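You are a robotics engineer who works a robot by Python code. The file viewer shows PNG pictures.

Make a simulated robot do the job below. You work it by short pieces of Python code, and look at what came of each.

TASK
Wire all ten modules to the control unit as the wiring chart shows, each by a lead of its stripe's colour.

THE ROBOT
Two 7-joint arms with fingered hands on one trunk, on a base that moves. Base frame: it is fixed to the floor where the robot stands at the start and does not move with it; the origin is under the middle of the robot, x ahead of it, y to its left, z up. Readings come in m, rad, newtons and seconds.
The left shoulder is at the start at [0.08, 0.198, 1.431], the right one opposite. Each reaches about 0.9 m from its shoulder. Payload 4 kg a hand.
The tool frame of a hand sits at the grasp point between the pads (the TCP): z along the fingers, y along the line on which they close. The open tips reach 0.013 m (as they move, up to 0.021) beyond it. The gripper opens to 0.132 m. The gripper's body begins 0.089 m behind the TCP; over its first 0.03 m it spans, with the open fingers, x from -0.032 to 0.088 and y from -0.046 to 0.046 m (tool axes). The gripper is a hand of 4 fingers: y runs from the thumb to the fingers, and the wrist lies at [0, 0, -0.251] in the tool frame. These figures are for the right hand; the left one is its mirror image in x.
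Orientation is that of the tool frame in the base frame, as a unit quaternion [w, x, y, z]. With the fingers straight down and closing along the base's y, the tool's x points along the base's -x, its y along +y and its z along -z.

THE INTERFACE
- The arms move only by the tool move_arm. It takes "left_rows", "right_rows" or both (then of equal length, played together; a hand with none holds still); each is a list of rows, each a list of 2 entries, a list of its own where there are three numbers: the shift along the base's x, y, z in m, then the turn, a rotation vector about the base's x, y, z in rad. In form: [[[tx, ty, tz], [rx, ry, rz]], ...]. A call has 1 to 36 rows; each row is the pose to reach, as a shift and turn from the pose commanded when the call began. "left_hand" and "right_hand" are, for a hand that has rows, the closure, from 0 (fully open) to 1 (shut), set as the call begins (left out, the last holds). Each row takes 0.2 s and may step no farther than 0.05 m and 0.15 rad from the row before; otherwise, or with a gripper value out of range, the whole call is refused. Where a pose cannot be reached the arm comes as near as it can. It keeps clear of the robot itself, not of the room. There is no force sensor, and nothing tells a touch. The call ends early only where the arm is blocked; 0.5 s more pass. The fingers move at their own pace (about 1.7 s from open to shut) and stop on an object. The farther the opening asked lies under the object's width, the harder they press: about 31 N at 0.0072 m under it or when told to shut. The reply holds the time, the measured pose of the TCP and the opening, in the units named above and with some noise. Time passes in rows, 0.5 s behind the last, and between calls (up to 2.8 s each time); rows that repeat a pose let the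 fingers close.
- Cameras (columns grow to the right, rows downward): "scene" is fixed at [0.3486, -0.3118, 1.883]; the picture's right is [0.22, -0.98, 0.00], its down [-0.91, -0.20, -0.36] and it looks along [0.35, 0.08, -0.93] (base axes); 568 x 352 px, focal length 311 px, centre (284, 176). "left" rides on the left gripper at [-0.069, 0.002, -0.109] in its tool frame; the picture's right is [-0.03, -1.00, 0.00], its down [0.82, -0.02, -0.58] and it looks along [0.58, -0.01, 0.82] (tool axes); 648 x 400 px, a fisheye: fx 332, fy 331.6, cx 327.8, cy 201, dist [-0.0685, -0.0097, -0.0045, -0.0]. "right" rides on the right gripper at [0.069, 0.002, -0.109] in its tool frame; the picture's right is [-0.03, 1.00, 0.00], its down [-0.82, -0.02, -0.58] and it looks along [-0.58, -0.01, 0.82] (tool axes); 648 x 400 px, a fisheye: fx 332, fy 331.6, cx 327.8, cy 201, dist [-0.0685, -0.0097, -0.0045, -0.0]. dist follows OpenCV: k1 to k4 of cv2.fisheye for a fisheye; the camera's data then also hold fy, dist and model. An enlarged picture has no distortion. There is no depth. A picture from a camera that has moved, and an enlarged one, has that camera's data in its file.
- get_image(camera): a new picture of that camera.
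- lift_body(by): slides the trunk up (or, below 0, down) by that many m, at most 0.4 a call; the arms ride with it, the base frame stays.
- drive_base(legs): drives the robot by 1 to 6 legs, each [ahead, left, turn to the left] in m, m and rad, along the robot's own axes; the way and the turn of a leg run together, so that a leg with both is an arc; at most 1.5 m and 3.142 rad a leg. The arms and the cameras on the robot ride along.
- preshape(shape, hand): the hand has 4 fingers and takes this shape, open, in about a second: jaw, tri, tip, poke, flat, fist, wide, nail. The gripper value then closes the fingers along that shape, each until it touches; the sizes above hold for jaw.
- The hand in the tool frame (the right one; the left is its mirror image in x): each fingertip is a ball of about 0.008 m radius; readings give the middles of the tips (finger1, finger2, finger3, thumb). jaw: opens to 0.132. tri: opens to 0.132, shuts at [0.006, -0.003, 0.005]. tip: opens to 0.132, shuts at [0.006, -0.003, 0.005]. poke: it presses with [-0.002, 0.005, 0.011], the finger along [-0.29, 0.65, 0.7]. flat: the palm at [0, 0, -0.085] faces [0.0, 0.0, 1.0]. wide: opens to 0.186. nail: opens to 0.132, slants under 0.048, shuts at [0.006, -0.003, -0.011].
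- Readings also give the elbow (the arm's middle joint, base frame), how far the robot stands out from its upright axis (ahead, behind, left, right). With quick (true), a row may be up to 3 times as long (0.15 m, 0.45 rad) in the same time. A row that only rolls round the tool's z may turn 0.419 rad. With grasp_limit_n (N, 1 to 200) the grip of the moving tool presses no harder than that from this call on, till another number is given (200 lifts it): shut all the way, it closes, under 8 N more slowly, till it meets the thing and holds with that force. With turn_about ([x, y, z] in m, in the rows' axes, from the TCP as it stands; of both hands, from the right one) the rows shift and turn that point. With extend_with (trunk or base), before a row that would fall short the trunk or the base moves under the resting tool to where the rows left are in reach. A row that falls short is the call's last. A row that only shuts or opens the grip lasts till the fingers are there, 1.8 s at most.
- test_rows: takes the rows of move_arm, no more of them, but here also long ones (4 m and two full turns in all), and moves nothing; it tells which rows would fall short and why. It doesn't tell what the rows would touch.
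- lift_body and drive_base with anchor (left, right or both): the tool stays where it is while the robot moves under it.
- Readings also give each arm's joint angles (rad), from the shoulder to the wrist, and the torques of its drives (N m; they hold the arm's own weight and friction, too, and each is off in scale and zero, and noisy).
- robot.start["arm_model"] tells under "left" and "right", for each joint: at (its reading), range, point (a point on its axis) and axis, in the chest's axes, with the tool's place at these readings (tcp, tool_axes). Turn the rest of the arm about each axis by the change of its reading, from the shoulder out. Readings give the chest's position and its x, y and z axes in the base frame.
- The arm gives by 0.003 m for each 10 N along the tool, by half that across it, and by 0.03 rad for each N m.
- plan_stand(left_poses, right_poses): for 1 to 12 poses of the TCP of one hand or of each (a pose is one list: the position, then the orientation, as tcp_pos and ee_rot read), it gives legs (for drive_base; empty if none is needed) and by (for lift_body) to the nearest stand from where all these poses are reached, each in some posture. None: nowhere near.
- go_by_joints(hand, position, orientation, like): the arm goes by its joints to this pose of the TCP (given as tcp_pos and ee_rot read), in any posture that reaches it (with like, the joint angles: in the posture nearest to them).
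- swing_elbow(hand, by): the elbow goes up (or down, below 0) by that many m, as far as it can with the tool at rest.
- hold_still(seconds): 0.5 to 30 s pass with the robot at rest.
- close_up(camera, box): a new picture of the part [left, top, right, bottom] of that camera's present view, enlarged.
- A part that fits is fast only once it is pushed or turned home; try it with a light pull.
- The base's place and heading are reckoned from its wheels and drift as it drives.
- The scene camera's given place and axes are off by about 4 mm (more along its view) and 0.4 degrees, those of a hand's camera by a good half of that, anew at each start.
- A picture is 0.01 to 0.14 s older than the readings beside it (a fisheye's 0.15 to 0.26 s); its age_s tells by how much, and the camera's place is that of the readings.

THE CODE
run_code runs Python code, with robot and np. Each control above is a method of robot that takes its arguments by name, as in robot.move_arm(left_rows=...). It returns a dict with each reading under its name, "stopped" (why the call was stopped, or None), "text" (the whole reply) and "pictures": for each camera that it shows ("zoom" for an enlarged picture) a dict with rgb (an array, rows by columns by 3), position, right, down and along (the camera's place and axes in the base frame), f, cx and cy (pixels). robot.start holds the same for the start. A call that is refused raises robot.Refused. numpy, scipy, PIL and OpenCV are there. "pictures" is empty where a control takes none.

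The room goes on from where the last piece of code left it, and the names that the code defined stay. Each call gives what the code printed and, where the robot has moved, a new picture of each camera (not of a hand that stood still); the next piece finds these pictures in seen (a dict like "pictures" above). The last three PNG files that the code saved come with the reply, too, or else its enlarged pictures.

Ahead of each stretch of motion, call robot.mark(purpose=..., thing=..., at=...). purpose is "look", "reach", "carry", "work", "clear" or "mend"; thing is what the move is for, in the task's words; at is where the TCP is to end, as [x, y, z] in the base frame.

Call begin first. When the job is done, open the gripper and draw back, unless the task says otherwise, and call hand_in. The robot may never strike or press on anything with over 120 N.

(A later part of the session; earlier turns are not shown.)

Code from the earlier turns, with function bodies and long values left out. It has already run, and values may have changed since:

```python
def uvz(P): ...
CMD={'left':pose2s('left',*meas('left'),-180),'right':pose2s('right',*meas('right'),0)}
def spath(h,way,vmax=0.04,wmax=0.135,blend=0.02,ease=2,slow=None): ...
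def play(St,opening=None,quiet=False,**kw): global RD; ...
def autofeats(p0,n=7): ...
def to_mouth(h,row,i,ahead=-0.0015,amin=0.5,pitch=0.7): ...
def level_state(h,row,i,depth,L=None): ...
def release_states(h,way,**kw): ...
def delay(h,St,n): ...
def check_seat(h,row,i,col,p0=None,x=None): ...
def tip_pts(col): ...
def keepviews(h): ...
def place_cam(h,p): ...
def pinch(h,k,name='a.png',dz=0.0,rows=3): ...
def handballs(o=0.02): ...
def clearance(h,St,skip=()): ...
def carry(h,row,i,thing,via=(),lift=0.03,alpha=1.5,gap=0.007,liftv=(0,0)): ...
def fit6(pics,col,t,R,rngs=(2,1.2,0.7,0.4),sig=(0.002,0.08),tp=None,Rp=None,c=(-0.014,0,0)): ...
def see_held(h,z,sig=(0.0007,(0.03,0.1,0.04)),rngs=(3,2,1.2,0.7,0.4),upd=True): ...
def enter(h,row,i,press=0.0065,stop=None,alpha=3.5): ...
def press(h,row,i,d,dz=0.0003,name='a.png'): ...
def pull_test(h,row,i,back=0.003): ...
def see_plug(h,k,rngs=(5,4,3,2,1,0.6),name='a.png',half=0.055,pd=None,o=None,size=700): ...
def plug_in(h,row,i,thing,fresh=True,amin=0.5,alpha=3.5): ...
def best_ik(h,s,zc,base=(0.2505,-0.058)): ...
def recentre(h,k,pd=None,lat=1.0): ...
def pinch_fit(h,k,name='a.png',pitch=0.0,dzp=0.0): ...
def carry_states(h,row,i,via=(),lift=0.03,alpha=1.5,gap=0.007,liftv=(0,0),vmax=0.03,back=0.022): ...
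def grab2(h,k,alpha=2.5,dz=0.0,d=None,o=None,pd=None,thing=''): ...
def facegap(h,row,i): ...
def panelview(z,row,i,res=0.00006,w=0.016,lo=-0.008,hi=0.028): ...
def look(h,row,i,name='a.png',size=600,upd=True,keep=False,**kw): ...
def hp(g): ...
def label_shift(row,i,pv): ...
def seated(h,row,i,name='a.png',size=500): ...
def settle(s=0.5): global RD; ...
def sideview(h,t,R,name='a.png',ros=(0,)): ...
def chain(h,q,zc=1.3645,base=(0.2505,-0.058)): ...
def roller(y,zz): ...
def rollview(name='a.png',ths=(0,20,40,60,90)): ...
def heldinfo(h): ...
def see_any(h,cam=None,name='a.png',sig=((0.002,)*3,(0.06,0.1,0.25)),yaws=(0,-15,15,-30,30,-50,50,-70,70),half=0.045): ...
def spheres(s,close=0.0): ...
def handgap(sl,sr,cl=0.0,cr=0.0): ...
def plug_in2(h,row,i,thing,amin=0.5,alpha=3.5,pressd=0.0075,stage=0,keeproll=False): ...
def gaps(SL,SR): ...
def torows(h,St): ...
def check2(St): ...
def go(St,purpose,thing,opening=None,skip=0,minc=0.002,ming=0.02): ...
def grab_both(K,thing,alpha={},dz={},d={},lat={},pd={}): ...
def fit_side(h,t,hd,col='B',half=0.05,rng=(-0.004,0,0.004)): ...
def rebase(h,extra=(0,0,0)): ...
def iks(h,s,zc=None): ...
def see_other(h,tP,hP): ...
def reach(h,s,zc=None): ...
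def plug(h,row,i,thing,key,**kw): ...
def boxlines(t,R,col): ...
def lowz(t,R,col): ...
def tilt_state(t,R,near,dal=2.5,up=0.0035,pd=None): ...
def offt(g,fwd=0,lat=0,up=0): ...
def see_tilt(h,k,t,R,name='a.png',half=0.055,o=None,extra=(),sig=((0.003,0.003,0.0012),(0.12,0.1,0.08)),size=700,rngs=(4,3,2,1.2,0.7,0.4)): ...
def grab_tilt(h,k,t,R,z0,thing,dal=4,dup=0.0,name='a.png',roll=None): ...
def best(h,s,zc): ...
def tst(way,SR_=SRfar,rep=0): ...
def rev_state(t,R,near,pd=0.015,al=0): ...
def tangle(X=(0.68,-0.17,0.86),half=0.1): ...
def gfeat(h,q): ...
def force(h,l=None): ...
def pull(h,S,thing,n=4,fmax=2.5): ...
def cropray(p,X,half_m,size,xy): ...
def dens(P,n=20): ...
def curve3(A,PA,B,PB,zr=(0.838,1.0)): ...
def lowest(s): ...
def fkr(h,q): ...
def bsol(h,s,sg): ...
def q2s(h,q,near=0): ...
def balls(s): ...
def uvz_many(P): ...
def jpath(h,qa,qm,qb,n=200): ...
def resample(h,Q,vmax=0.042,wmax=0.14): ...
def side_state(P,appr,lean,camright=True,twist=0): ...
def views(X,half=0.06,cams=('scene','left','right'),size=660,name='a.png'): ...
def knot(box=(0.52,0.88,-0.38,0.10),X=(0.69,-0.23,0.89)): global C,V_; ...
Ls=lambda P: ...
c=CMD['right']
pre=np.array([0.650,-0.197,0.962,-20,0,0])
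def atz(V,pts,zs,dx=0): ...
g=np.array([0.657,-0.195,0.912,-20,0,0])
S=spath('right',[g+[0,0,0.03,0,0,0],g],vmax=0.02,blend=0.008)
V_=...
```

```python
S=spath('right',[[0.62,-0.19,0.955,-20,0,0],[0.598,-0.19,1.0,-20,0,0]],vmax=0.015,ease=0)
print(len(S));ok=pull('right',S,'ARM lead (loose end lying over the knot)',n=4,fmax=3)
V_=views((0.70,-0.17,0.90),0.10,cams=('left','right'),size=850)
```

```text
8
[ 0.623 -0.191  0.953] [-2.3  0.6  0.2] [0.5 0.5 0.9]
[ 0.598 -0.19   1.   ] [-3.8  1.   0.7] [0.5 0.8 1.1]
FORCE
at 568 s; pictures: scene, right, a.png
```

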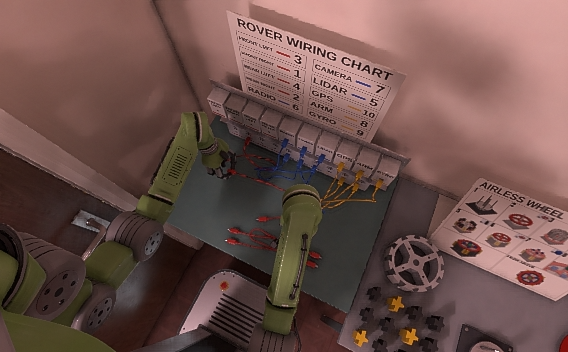

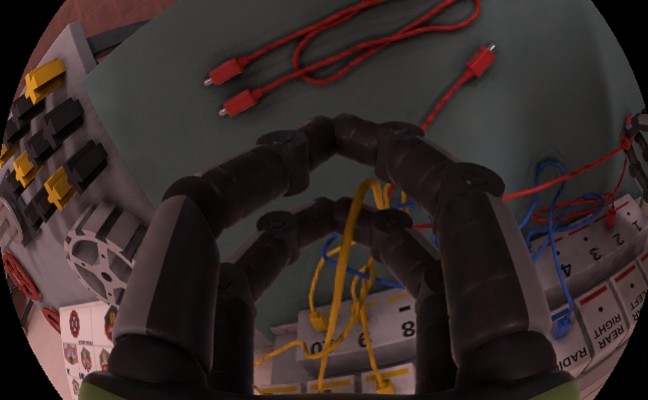

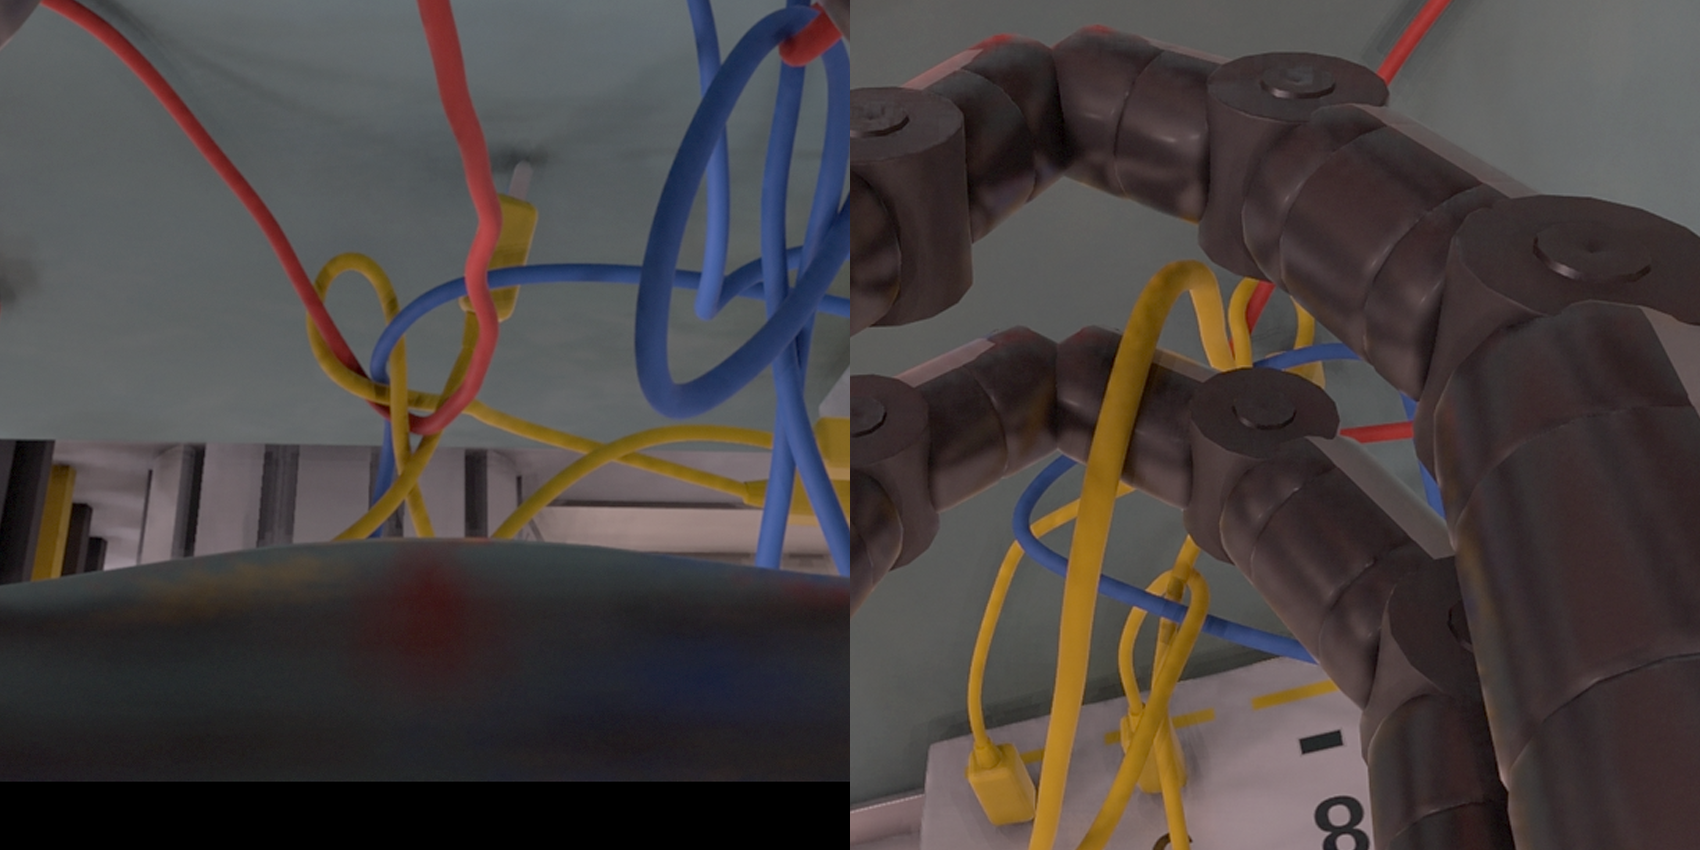

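```python
S=spath('right',[[0.618,-0.187,1.05,-20,0,0],[0.65,-0.187,1.105,-20,0,0]],vmax=0.018,ease=0)
print(len(S));ok=pull('right',S,'ARM lead (loose end lying over the knot)',n=4,fmax=4.2)
V_=views((0.68,-0.18,0.93),0.12,cams=('scene','left','right'),size=650)
```

```text
7
right hand would fall short: row 3, 4, 5, 6, 7 (row 3: joint 3, 6 at its end (1 is at the shoulder); short by 0.007 m and 0.0 rad; the last pose is in reach with the trunk moved by 0.05 m; with extend_with the robot looks for a place from which the rows are in reach)
right fingertips at the last pose, as now bent (base frame): [[0.566, -0.299, 1.105], [0.596, -0.319, 1.106], [0.591, -0.326, 1.106], [0.561, -0.307, 1.105]]
at 571 s; pictures: scene, a.png
```

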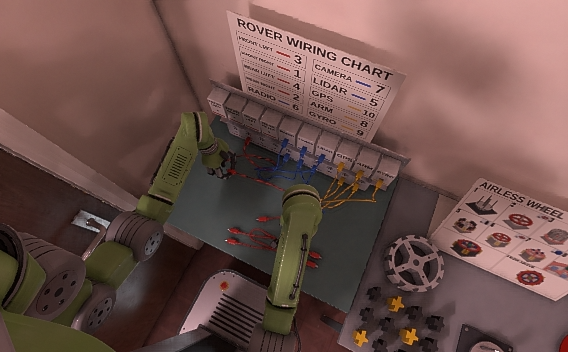

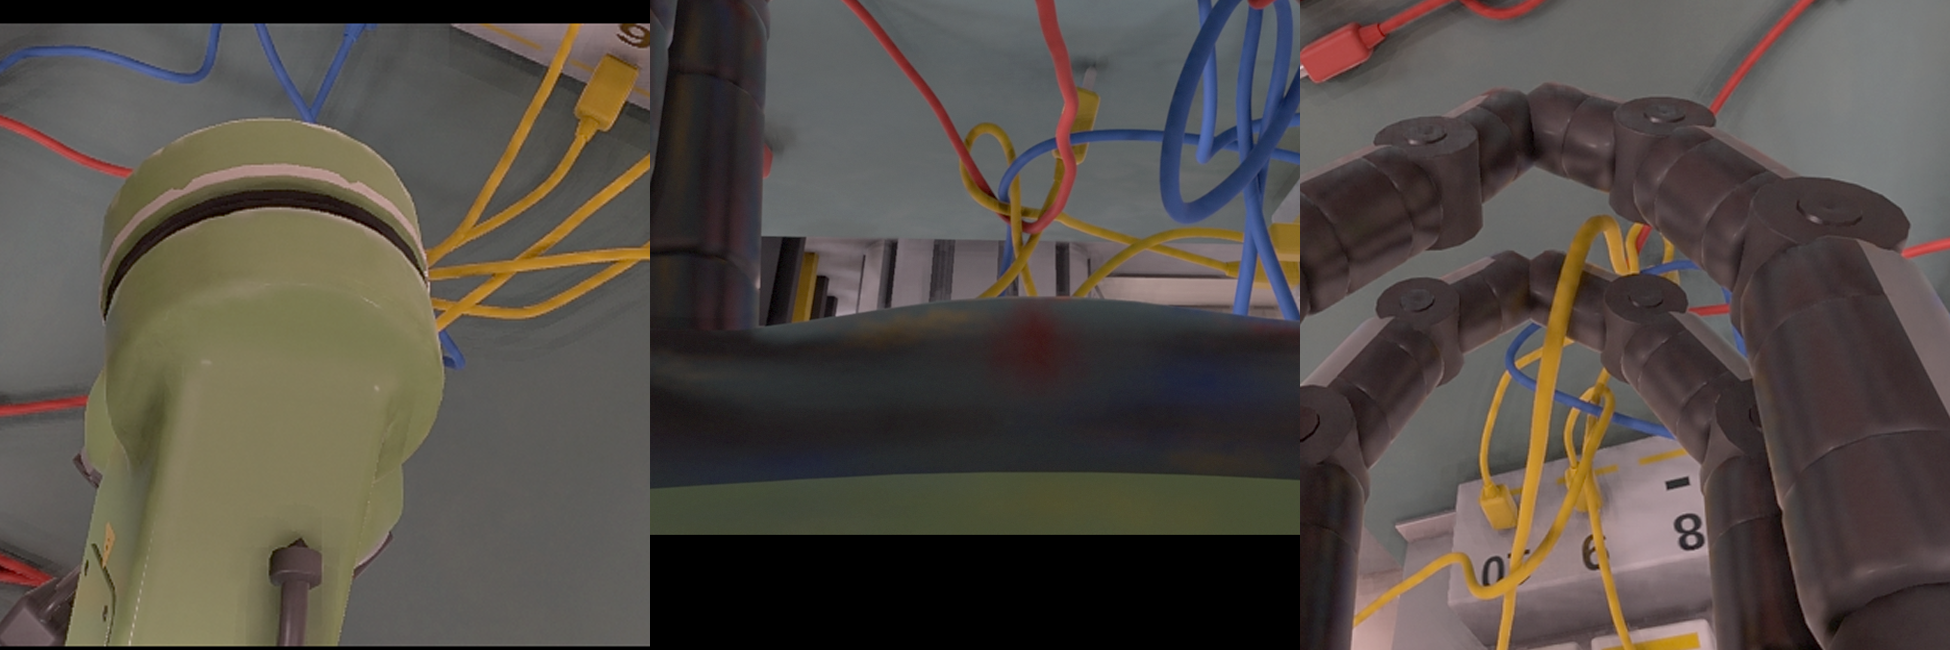

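```python
for al in (15,22,30):
    S=spath('right',[[0.622,-0.187,1.05,-20,al*0.55,0],[0.655,-0.187,1.105,-20,al,0]],vmax=0.018,ease=0)
    tx=check2({'right':S});print(al,tx[:120])
    if 'every row' in tx: break
ok=pull('right',S,'ARM lead (loose end lying over the knot)',n=4,fmax=4.2)
V_=views((0.68,-0.18,0.93),0.12,cams=('scene','left','right'),size=650)
```

```text
15 every row is in reach
right fingertips at the last pose, as now bent (base frame): [[0.572, -0.301, 1.096], [0.601, -0.3
[ 0.629 -0.187  1.061] [-2.  -0.1  0.8] [0.3 0.8 1.1]
[ 0.655 -0.187  1.105] [-2.7  0.2  2.3] [-0.1  0.7  1.4]
at 577 s; pictures: scene, right, a.png
```

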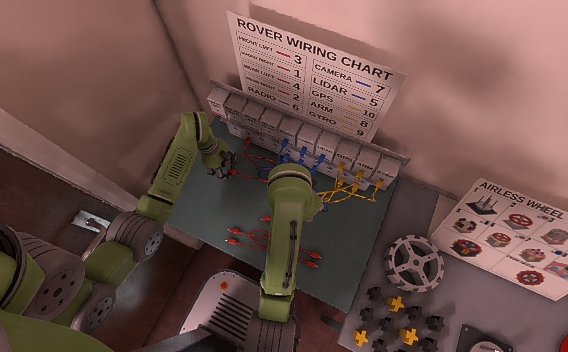

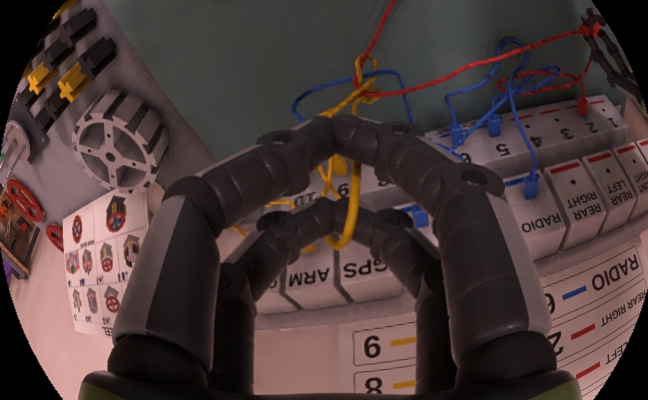

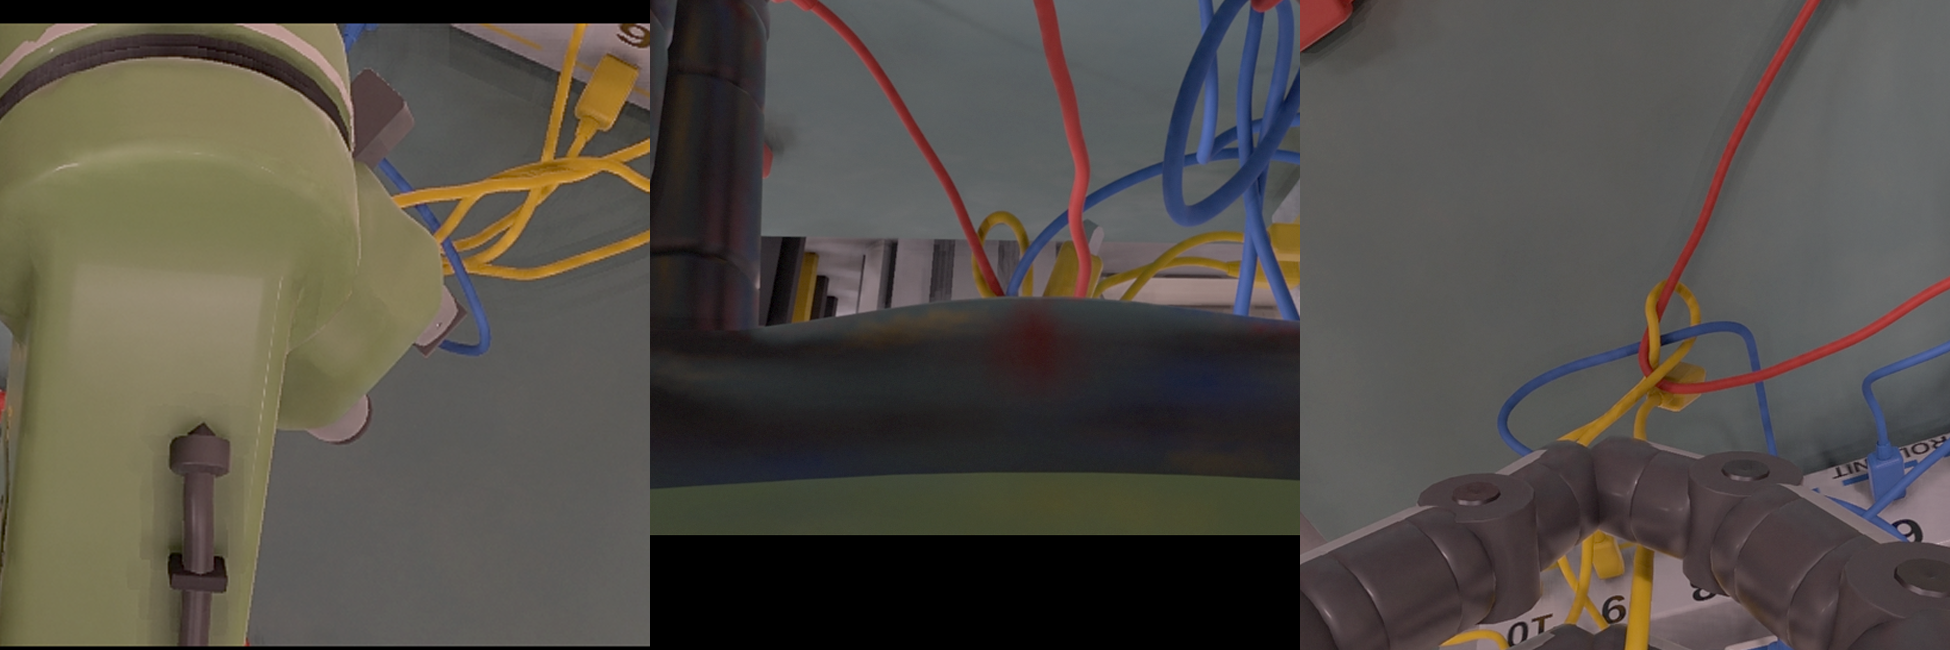

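```python
V_=views((0.69,-0.17,0.915),0.05,cams=('left','right'),size=900)
```

```text
at 579 s; pictures: a.png
```

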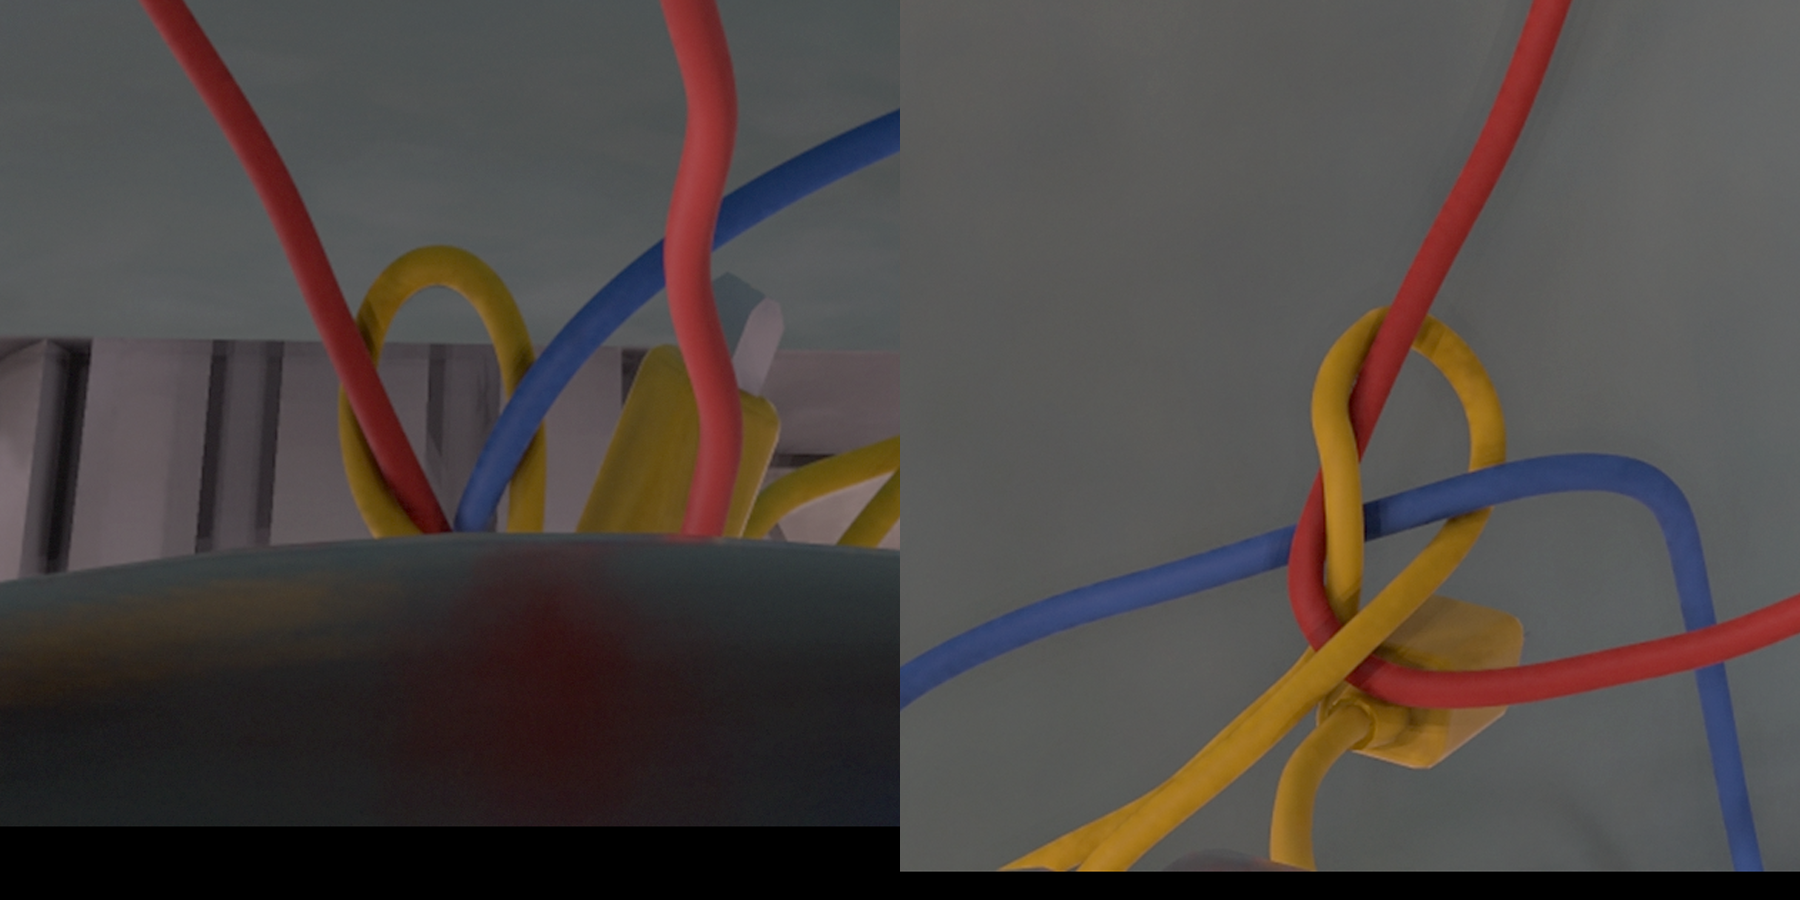

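```python
SR=spath('right',[[0.69,-0.165,1.062,-20,12,0],[0.735,-0.145,1.066,-20,12,0]],vmax=0.025)
SL=spath('left',[[0.665,0.10,0.895,-90,8,0]],vmax=0.01)
print(len(SR),len(SL));go({'right':SR,'left':SL},'mend','ARM lead (plug hooked under the red cord)');settle()
print(force('right'),force('left'))
V_=views((0.71,-0.16,0.90),0.07,cams=('left','right'),size=900)
```

```text
6 5
right t=583.7 [ 0.7348 -0.1443  1.0645] [-19.8  11.5  -0.1] err mm [-0.2  0.7 -1.5] deg [ 0.2 -0.5 -0.1] w=0.0 q [-0.32 -0.11  1.25  1.    1.92  2.62  1.09]
left t=583.7 [0.6662 0.101  0.8946] [-89.6   8.   -0.1] err mm [ 1.2  1.  -0.4] deg [ 0.4  0.  -0.1] w=6.0 q [ 0.03 -0.34  1.18  0.87  2.55  2.13 -0.74]
[-1.9 -0.4  1.8] [-0.1  0.6  1.3]
at 585 s; pictures: scene, right, left, a.png
```

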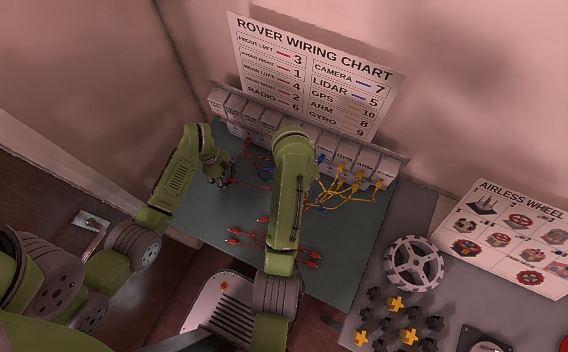

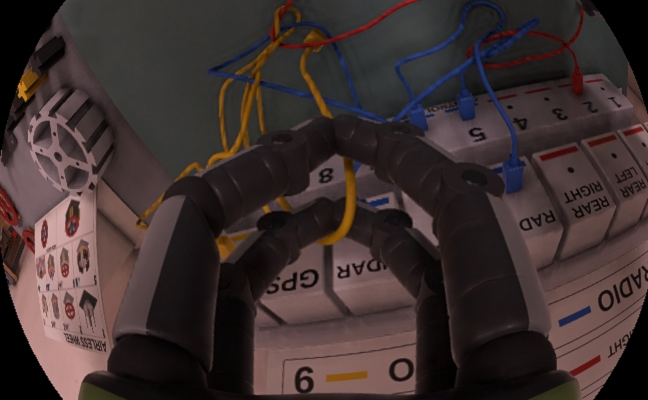

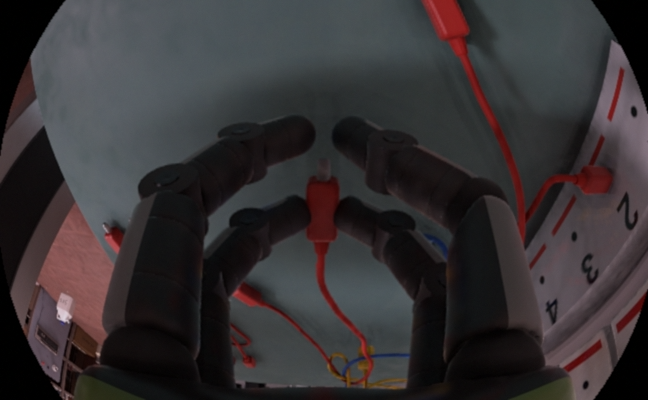

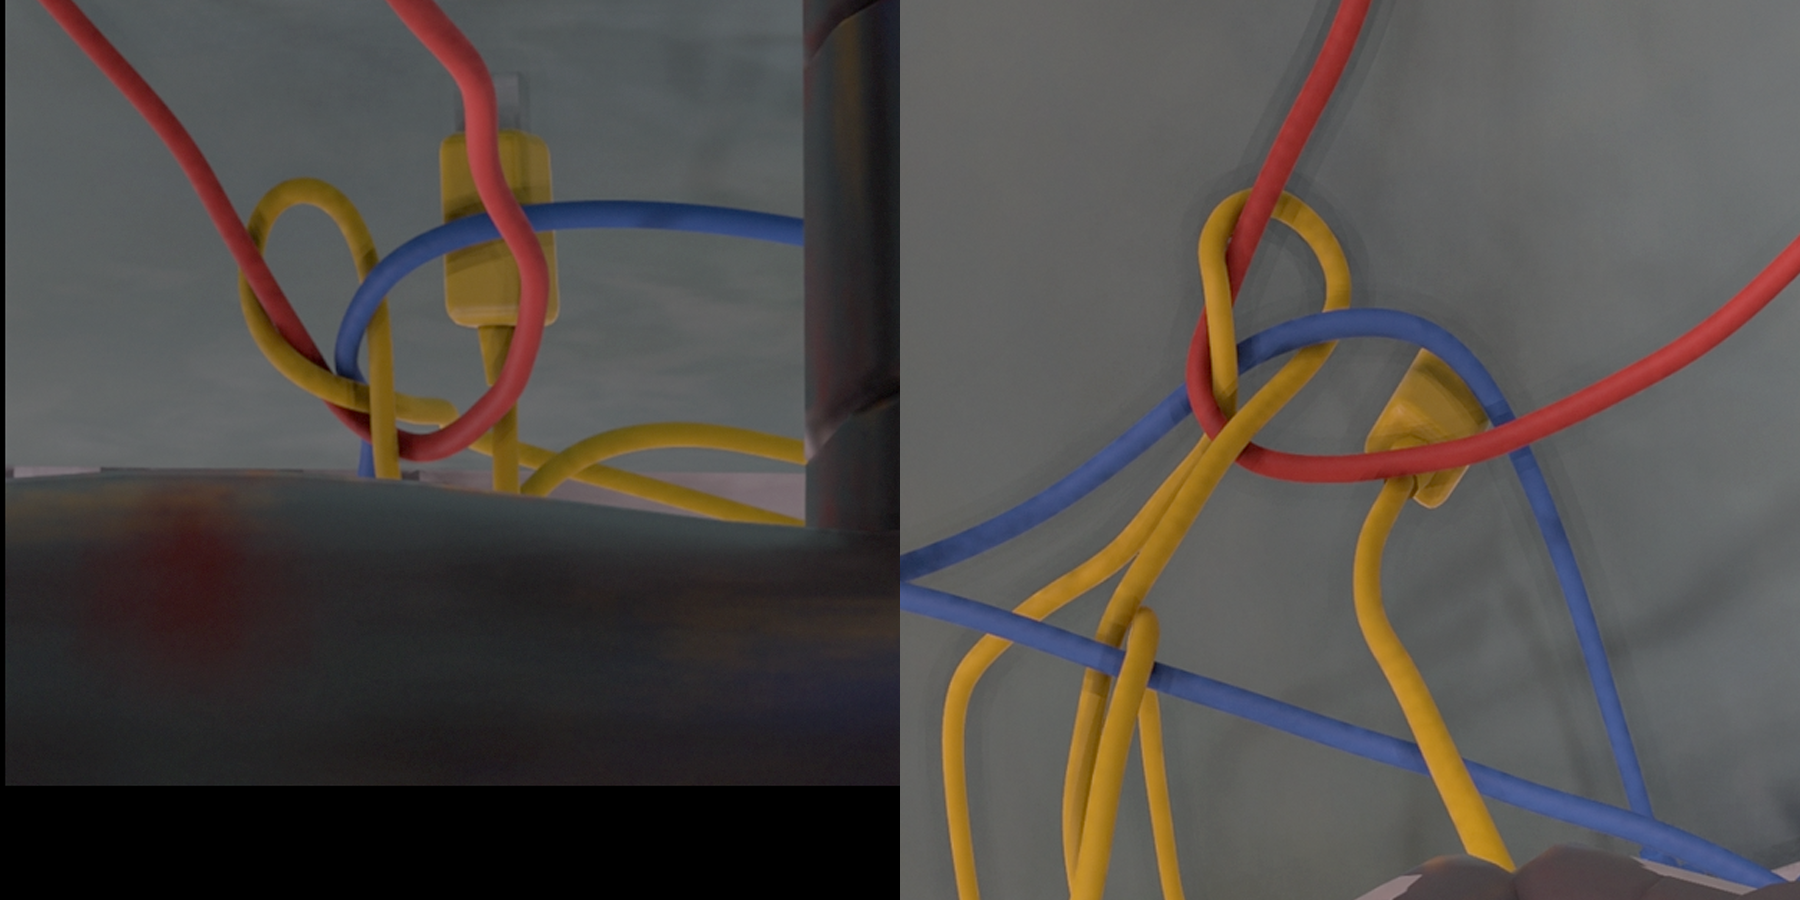

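```python
SR=np.r_[[CMD['right']]*2,spath('right',[[0.765,-0.145,1.09,-20,12,0],[0.76,-0.145,1.122,-20,14,0]],vmax=0.015)]
SL=spath('left',[[0.625,0.092,0.89,-84,8,0]],vmax=0.02)
print(len(SR),len(SL));go({'right':SR,'left':SL},'mend','ARM lead (plug hooked under the red cord)');settle()
print(force('right'),force('left'))
V_=views((0.71,-0.16,0.90),0.07,cams=('left','right'),size=900)
```

```text
9 4
right t=590.2 [ 0.7593 -0.1445  1.12  ] [-19.7  13.4  -0.5] err mm [-0.7  0.5 -2. ] deg [ 0.3 -0.6 -0.5] w=0.0 q [-0.32  0.02  1.35  0.83  1.83  2.7   1.  ]
left t=590.2 [0.6253 0.0919 0.8894] [-83.8   8.    0. ] err mm [ 0.3 -0.1 -0.6] deg [0.2 0.  0. ] w=6.0 q [ 0.01 -0.54  1.22  1.05  2.55  2.12 -0.61]
[-1.9  0.2  2.3] [0.  0.6 0.9]
at 592 s; pictures: scene, right, left, a.png
```

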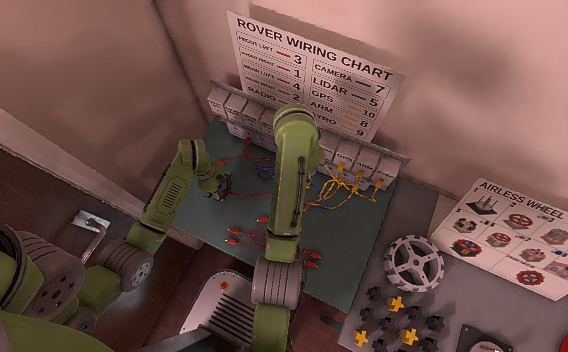

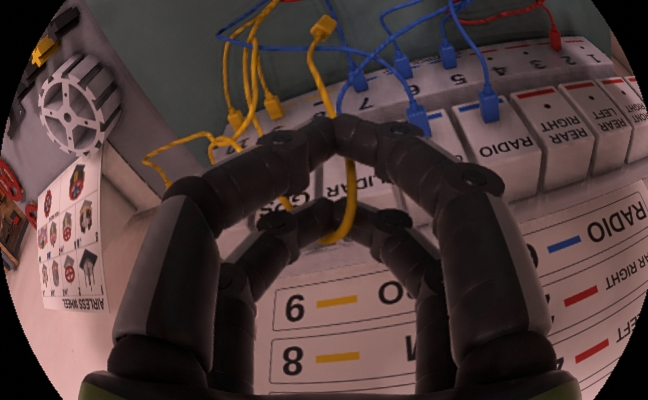

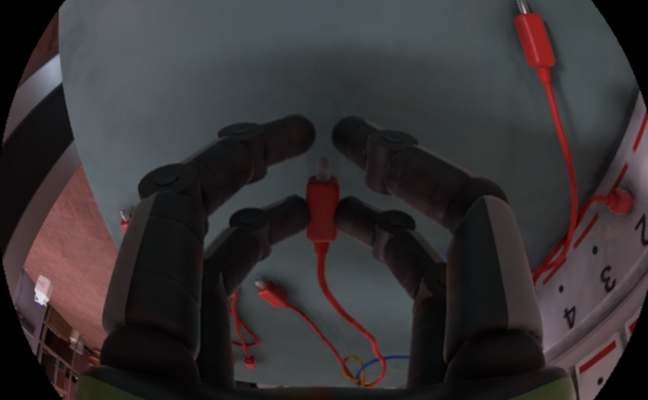

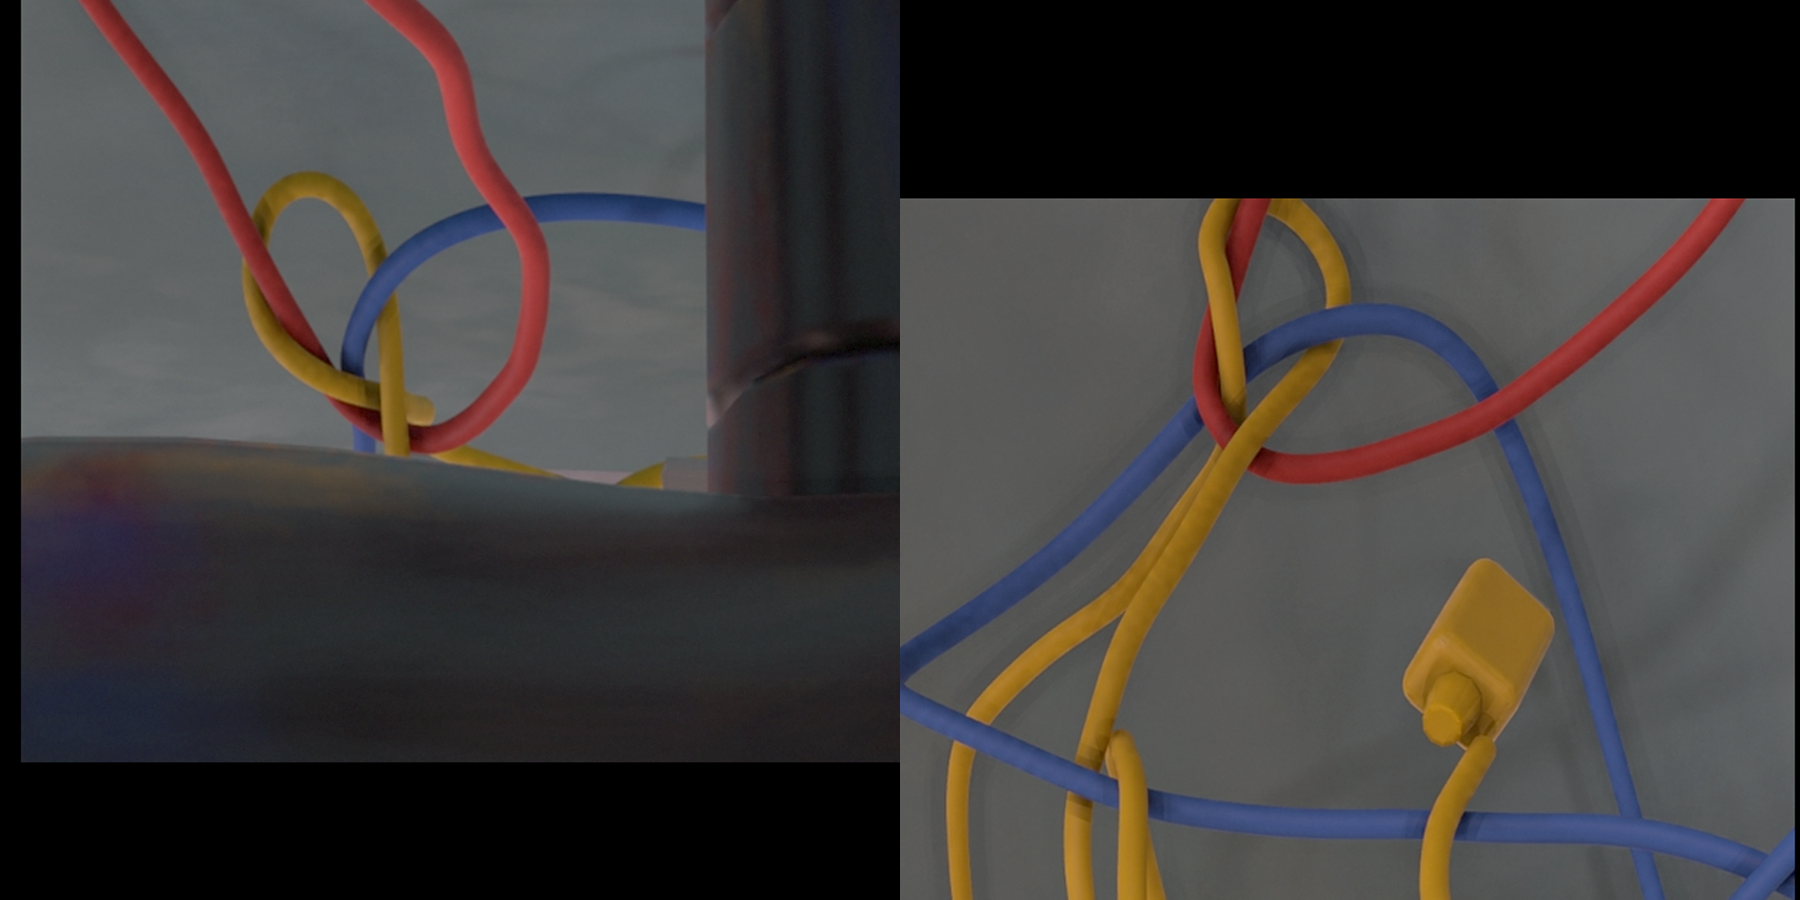

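```python
robot.hold_still(seconds=2.0)
V_=views((0.735,-0.15,0.92),0.05,cams=('scene','right'),size=800)
```

```text
at 598 s; pictures: scene, a.png
```

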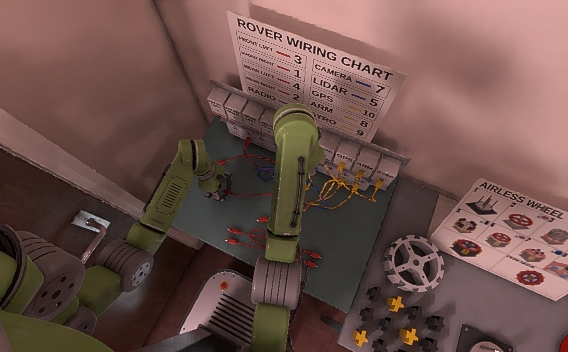

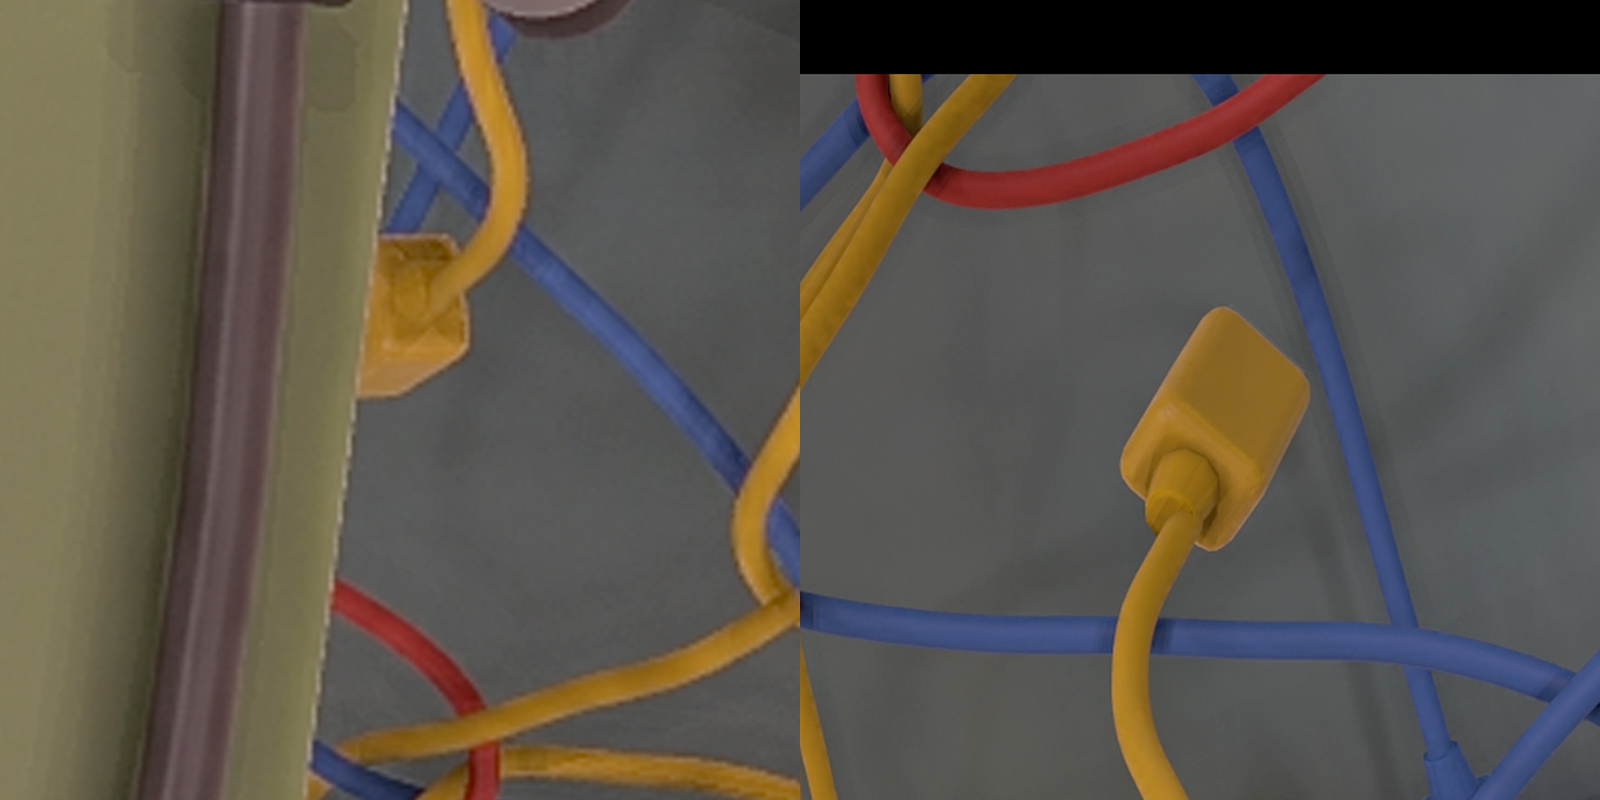

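```python
SR=spath('right',[[0.748,-0.152,1.152,-20,20,0],[0.69,-0.18,1.15,-20,22,0],[0.655,-0.265,1.148,-15,22,0],[0.65,-0.285,1.085,-10,12,0]],vmax=0.02)
print(len(SR));go({'right':SR},'mend','ARM lead (park its loose plug)');settle()
print(force('right'),force('left'))
V_=views((0.63,-0.28,0.89),0.09,cams=('scene','right'),size=800)
```

```text
14
right t=603.1 [ 0.6476 -0.2855  1.0858] [-9.8 11.6 -0. ] err mm [-2.4 -0.5  0.8] deg [ 0.2 -0.4 -0. ] w=0.0 q [ 0.06 -0.64  1.57  1.31  1.9   2.77  0.45]
[-1.6  0.1  1.4] [0.2 0.2 0.4]
at 604 s; pictures: scene, right, a.png
```

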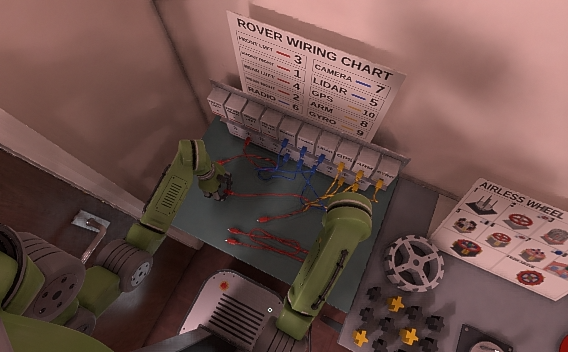

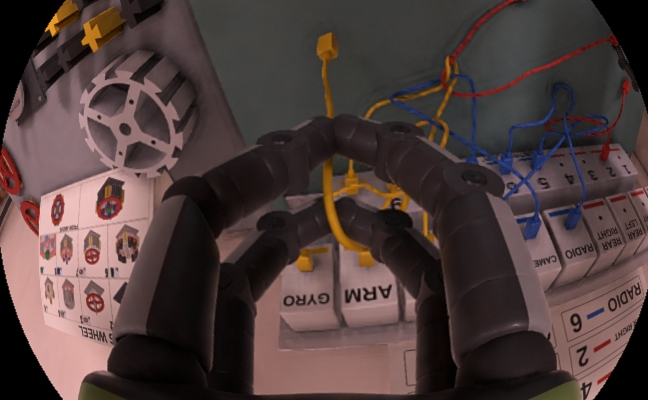

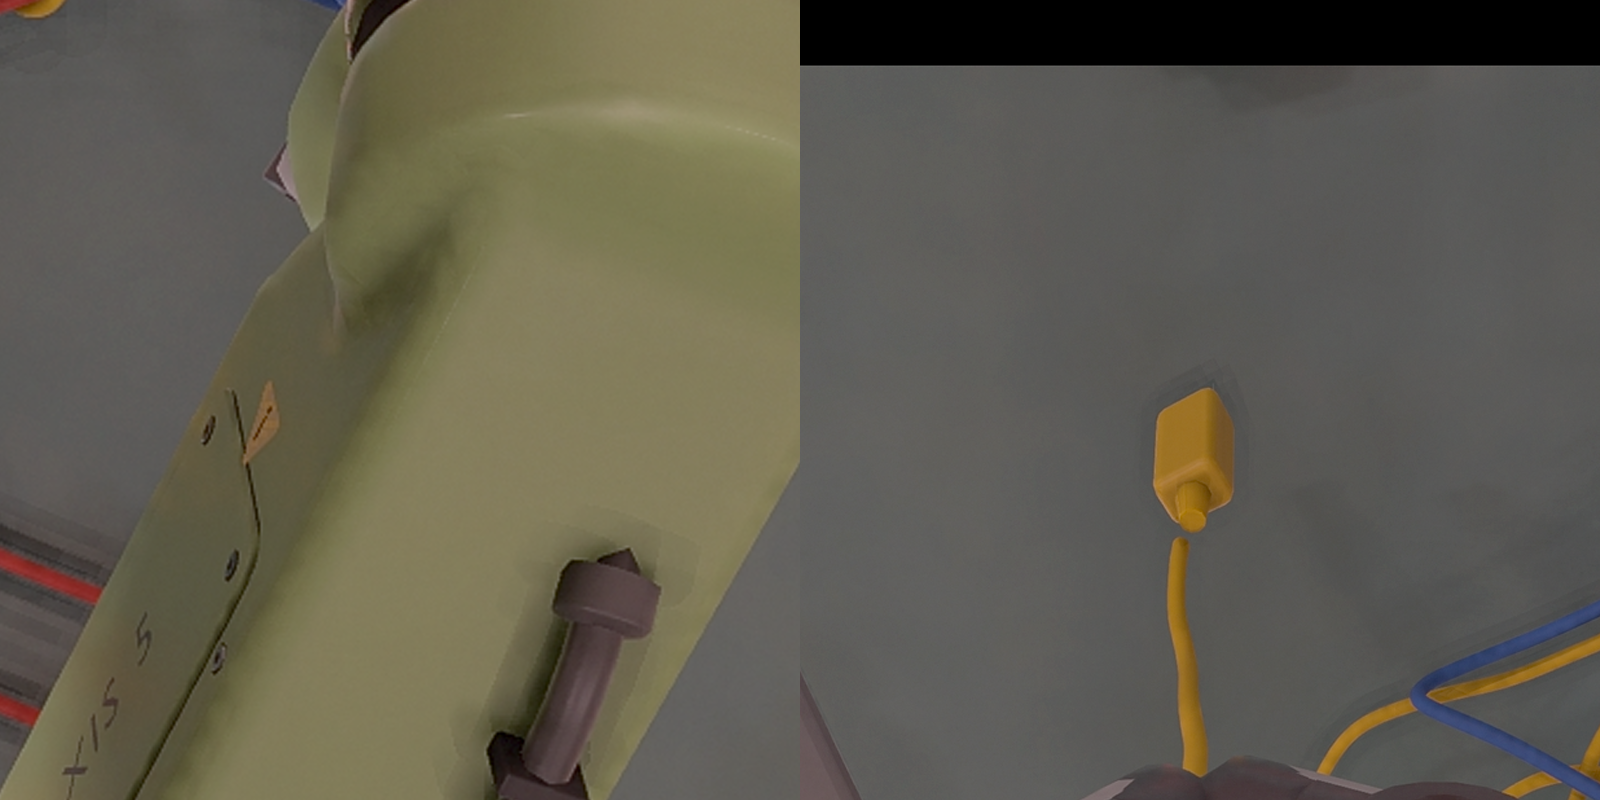

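```python
atz(V_['right'],[(1192,520),(1193,492),(1188,405)],(0.865,0.88,0.895,0.91),800)
z,X,half,size=V_['right']
for zz in (0.88,0.895,0.91):
    P=[]
    for xy in [(1153,486),(1207,458),(1238,497),(1180,524)]:
        o,d=cropray(z,X,half,size,(xy[0]-800,xy[1]));P.append(uvz(o+d*(zz-o[2])/d[2]))
    P=np.array(P);E=np.roll(P,-1,0)-P;print(zz,(np.linalg.norm(E,axis=1)*1000).round(1),np.degrees(np.arctan2(E[:,1],E[:,0])).round(0))
```

```text
(1192, 520) [(np.float64(0.665), np.float64(-0.2884), np.float64(0.865)), (np.float64(0.6593), np.float64(-0.2874), np.float64(0.88)), (np.float64(0.6535), np.float64(-0.2863), np.float64(0.895)), (np.float64(0.6478), np.float64(-0.2853), np.float64(0.91))]
(1193, 492) [(np.float64(0.6582), np.float64(-0.2868), np.float64(0.865)), (np.float64(0.6528), np.float64(-0.2859), np.float64(0.88)), (np.float64(0.6474), np.float64(-0.2849), np.float64(0.895)), (np.float64(0.642), np.float64(-0.2839), np.float64(0.91))]
(1188, 405) [(np.float64(0.638), np.float64(-0.2842), np.float64(0.865)), (np.float64(0.6335), np.float64(-0.2833), np.float64(0.88)), (np.float64(0.6291), np.float64(-0.2825), np.float64(0.895)), (np.float64(0.6247), np.float64(-0.2816), np.float64(0.91))]
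0.88 [14.6 11.9 15.7 11.2] [ 105.   30.  -77. -155.]
0.895 [13.9 11.3 14.9 10.6] [ 105.   30.  -77. -155.]
0.91 [13.1 10.7 14.1 10. ] [ 105.   30.  -77. -155.]
at 604 s; pictures: none, as the robot has not moved
```

```python
SR=spath('right',[[0.722,-0.288,1.092,-10,12,0],[0.712,-0.29,1.07,-10,10,0],[0.65,-0.305,1.03,-5,6,0],[0.61,-0.325,0.965,0,2,0],[0.603,-0.335,0.925,0,0,0]],vmax=0.02,blend=0.012)
print(len(SR));go({'right':SR},'mend','ARM lead (park its loose plug)');settle()
print(force('right'),force('left'))
V_=views((0.66,-0.30,0.86),0.08,cams=('scene','right'),size=800)
```

```text
16
right t=611.2 [ 0.6019 -0.3349  0.925 ] [ 0.3 -0.2 -0.1] err mm [-1.1  0.1  0. ] deg [ 0.3 -0.2 -0.1] w=0.0 q [ 0.24 -0.58  1.15  1.31  2.22  2.42  0.4 ]
[-0.5  0.  -0.4] [0.2 0.4 0.6]
at 613 s; pictures: scene, right, a.png
```

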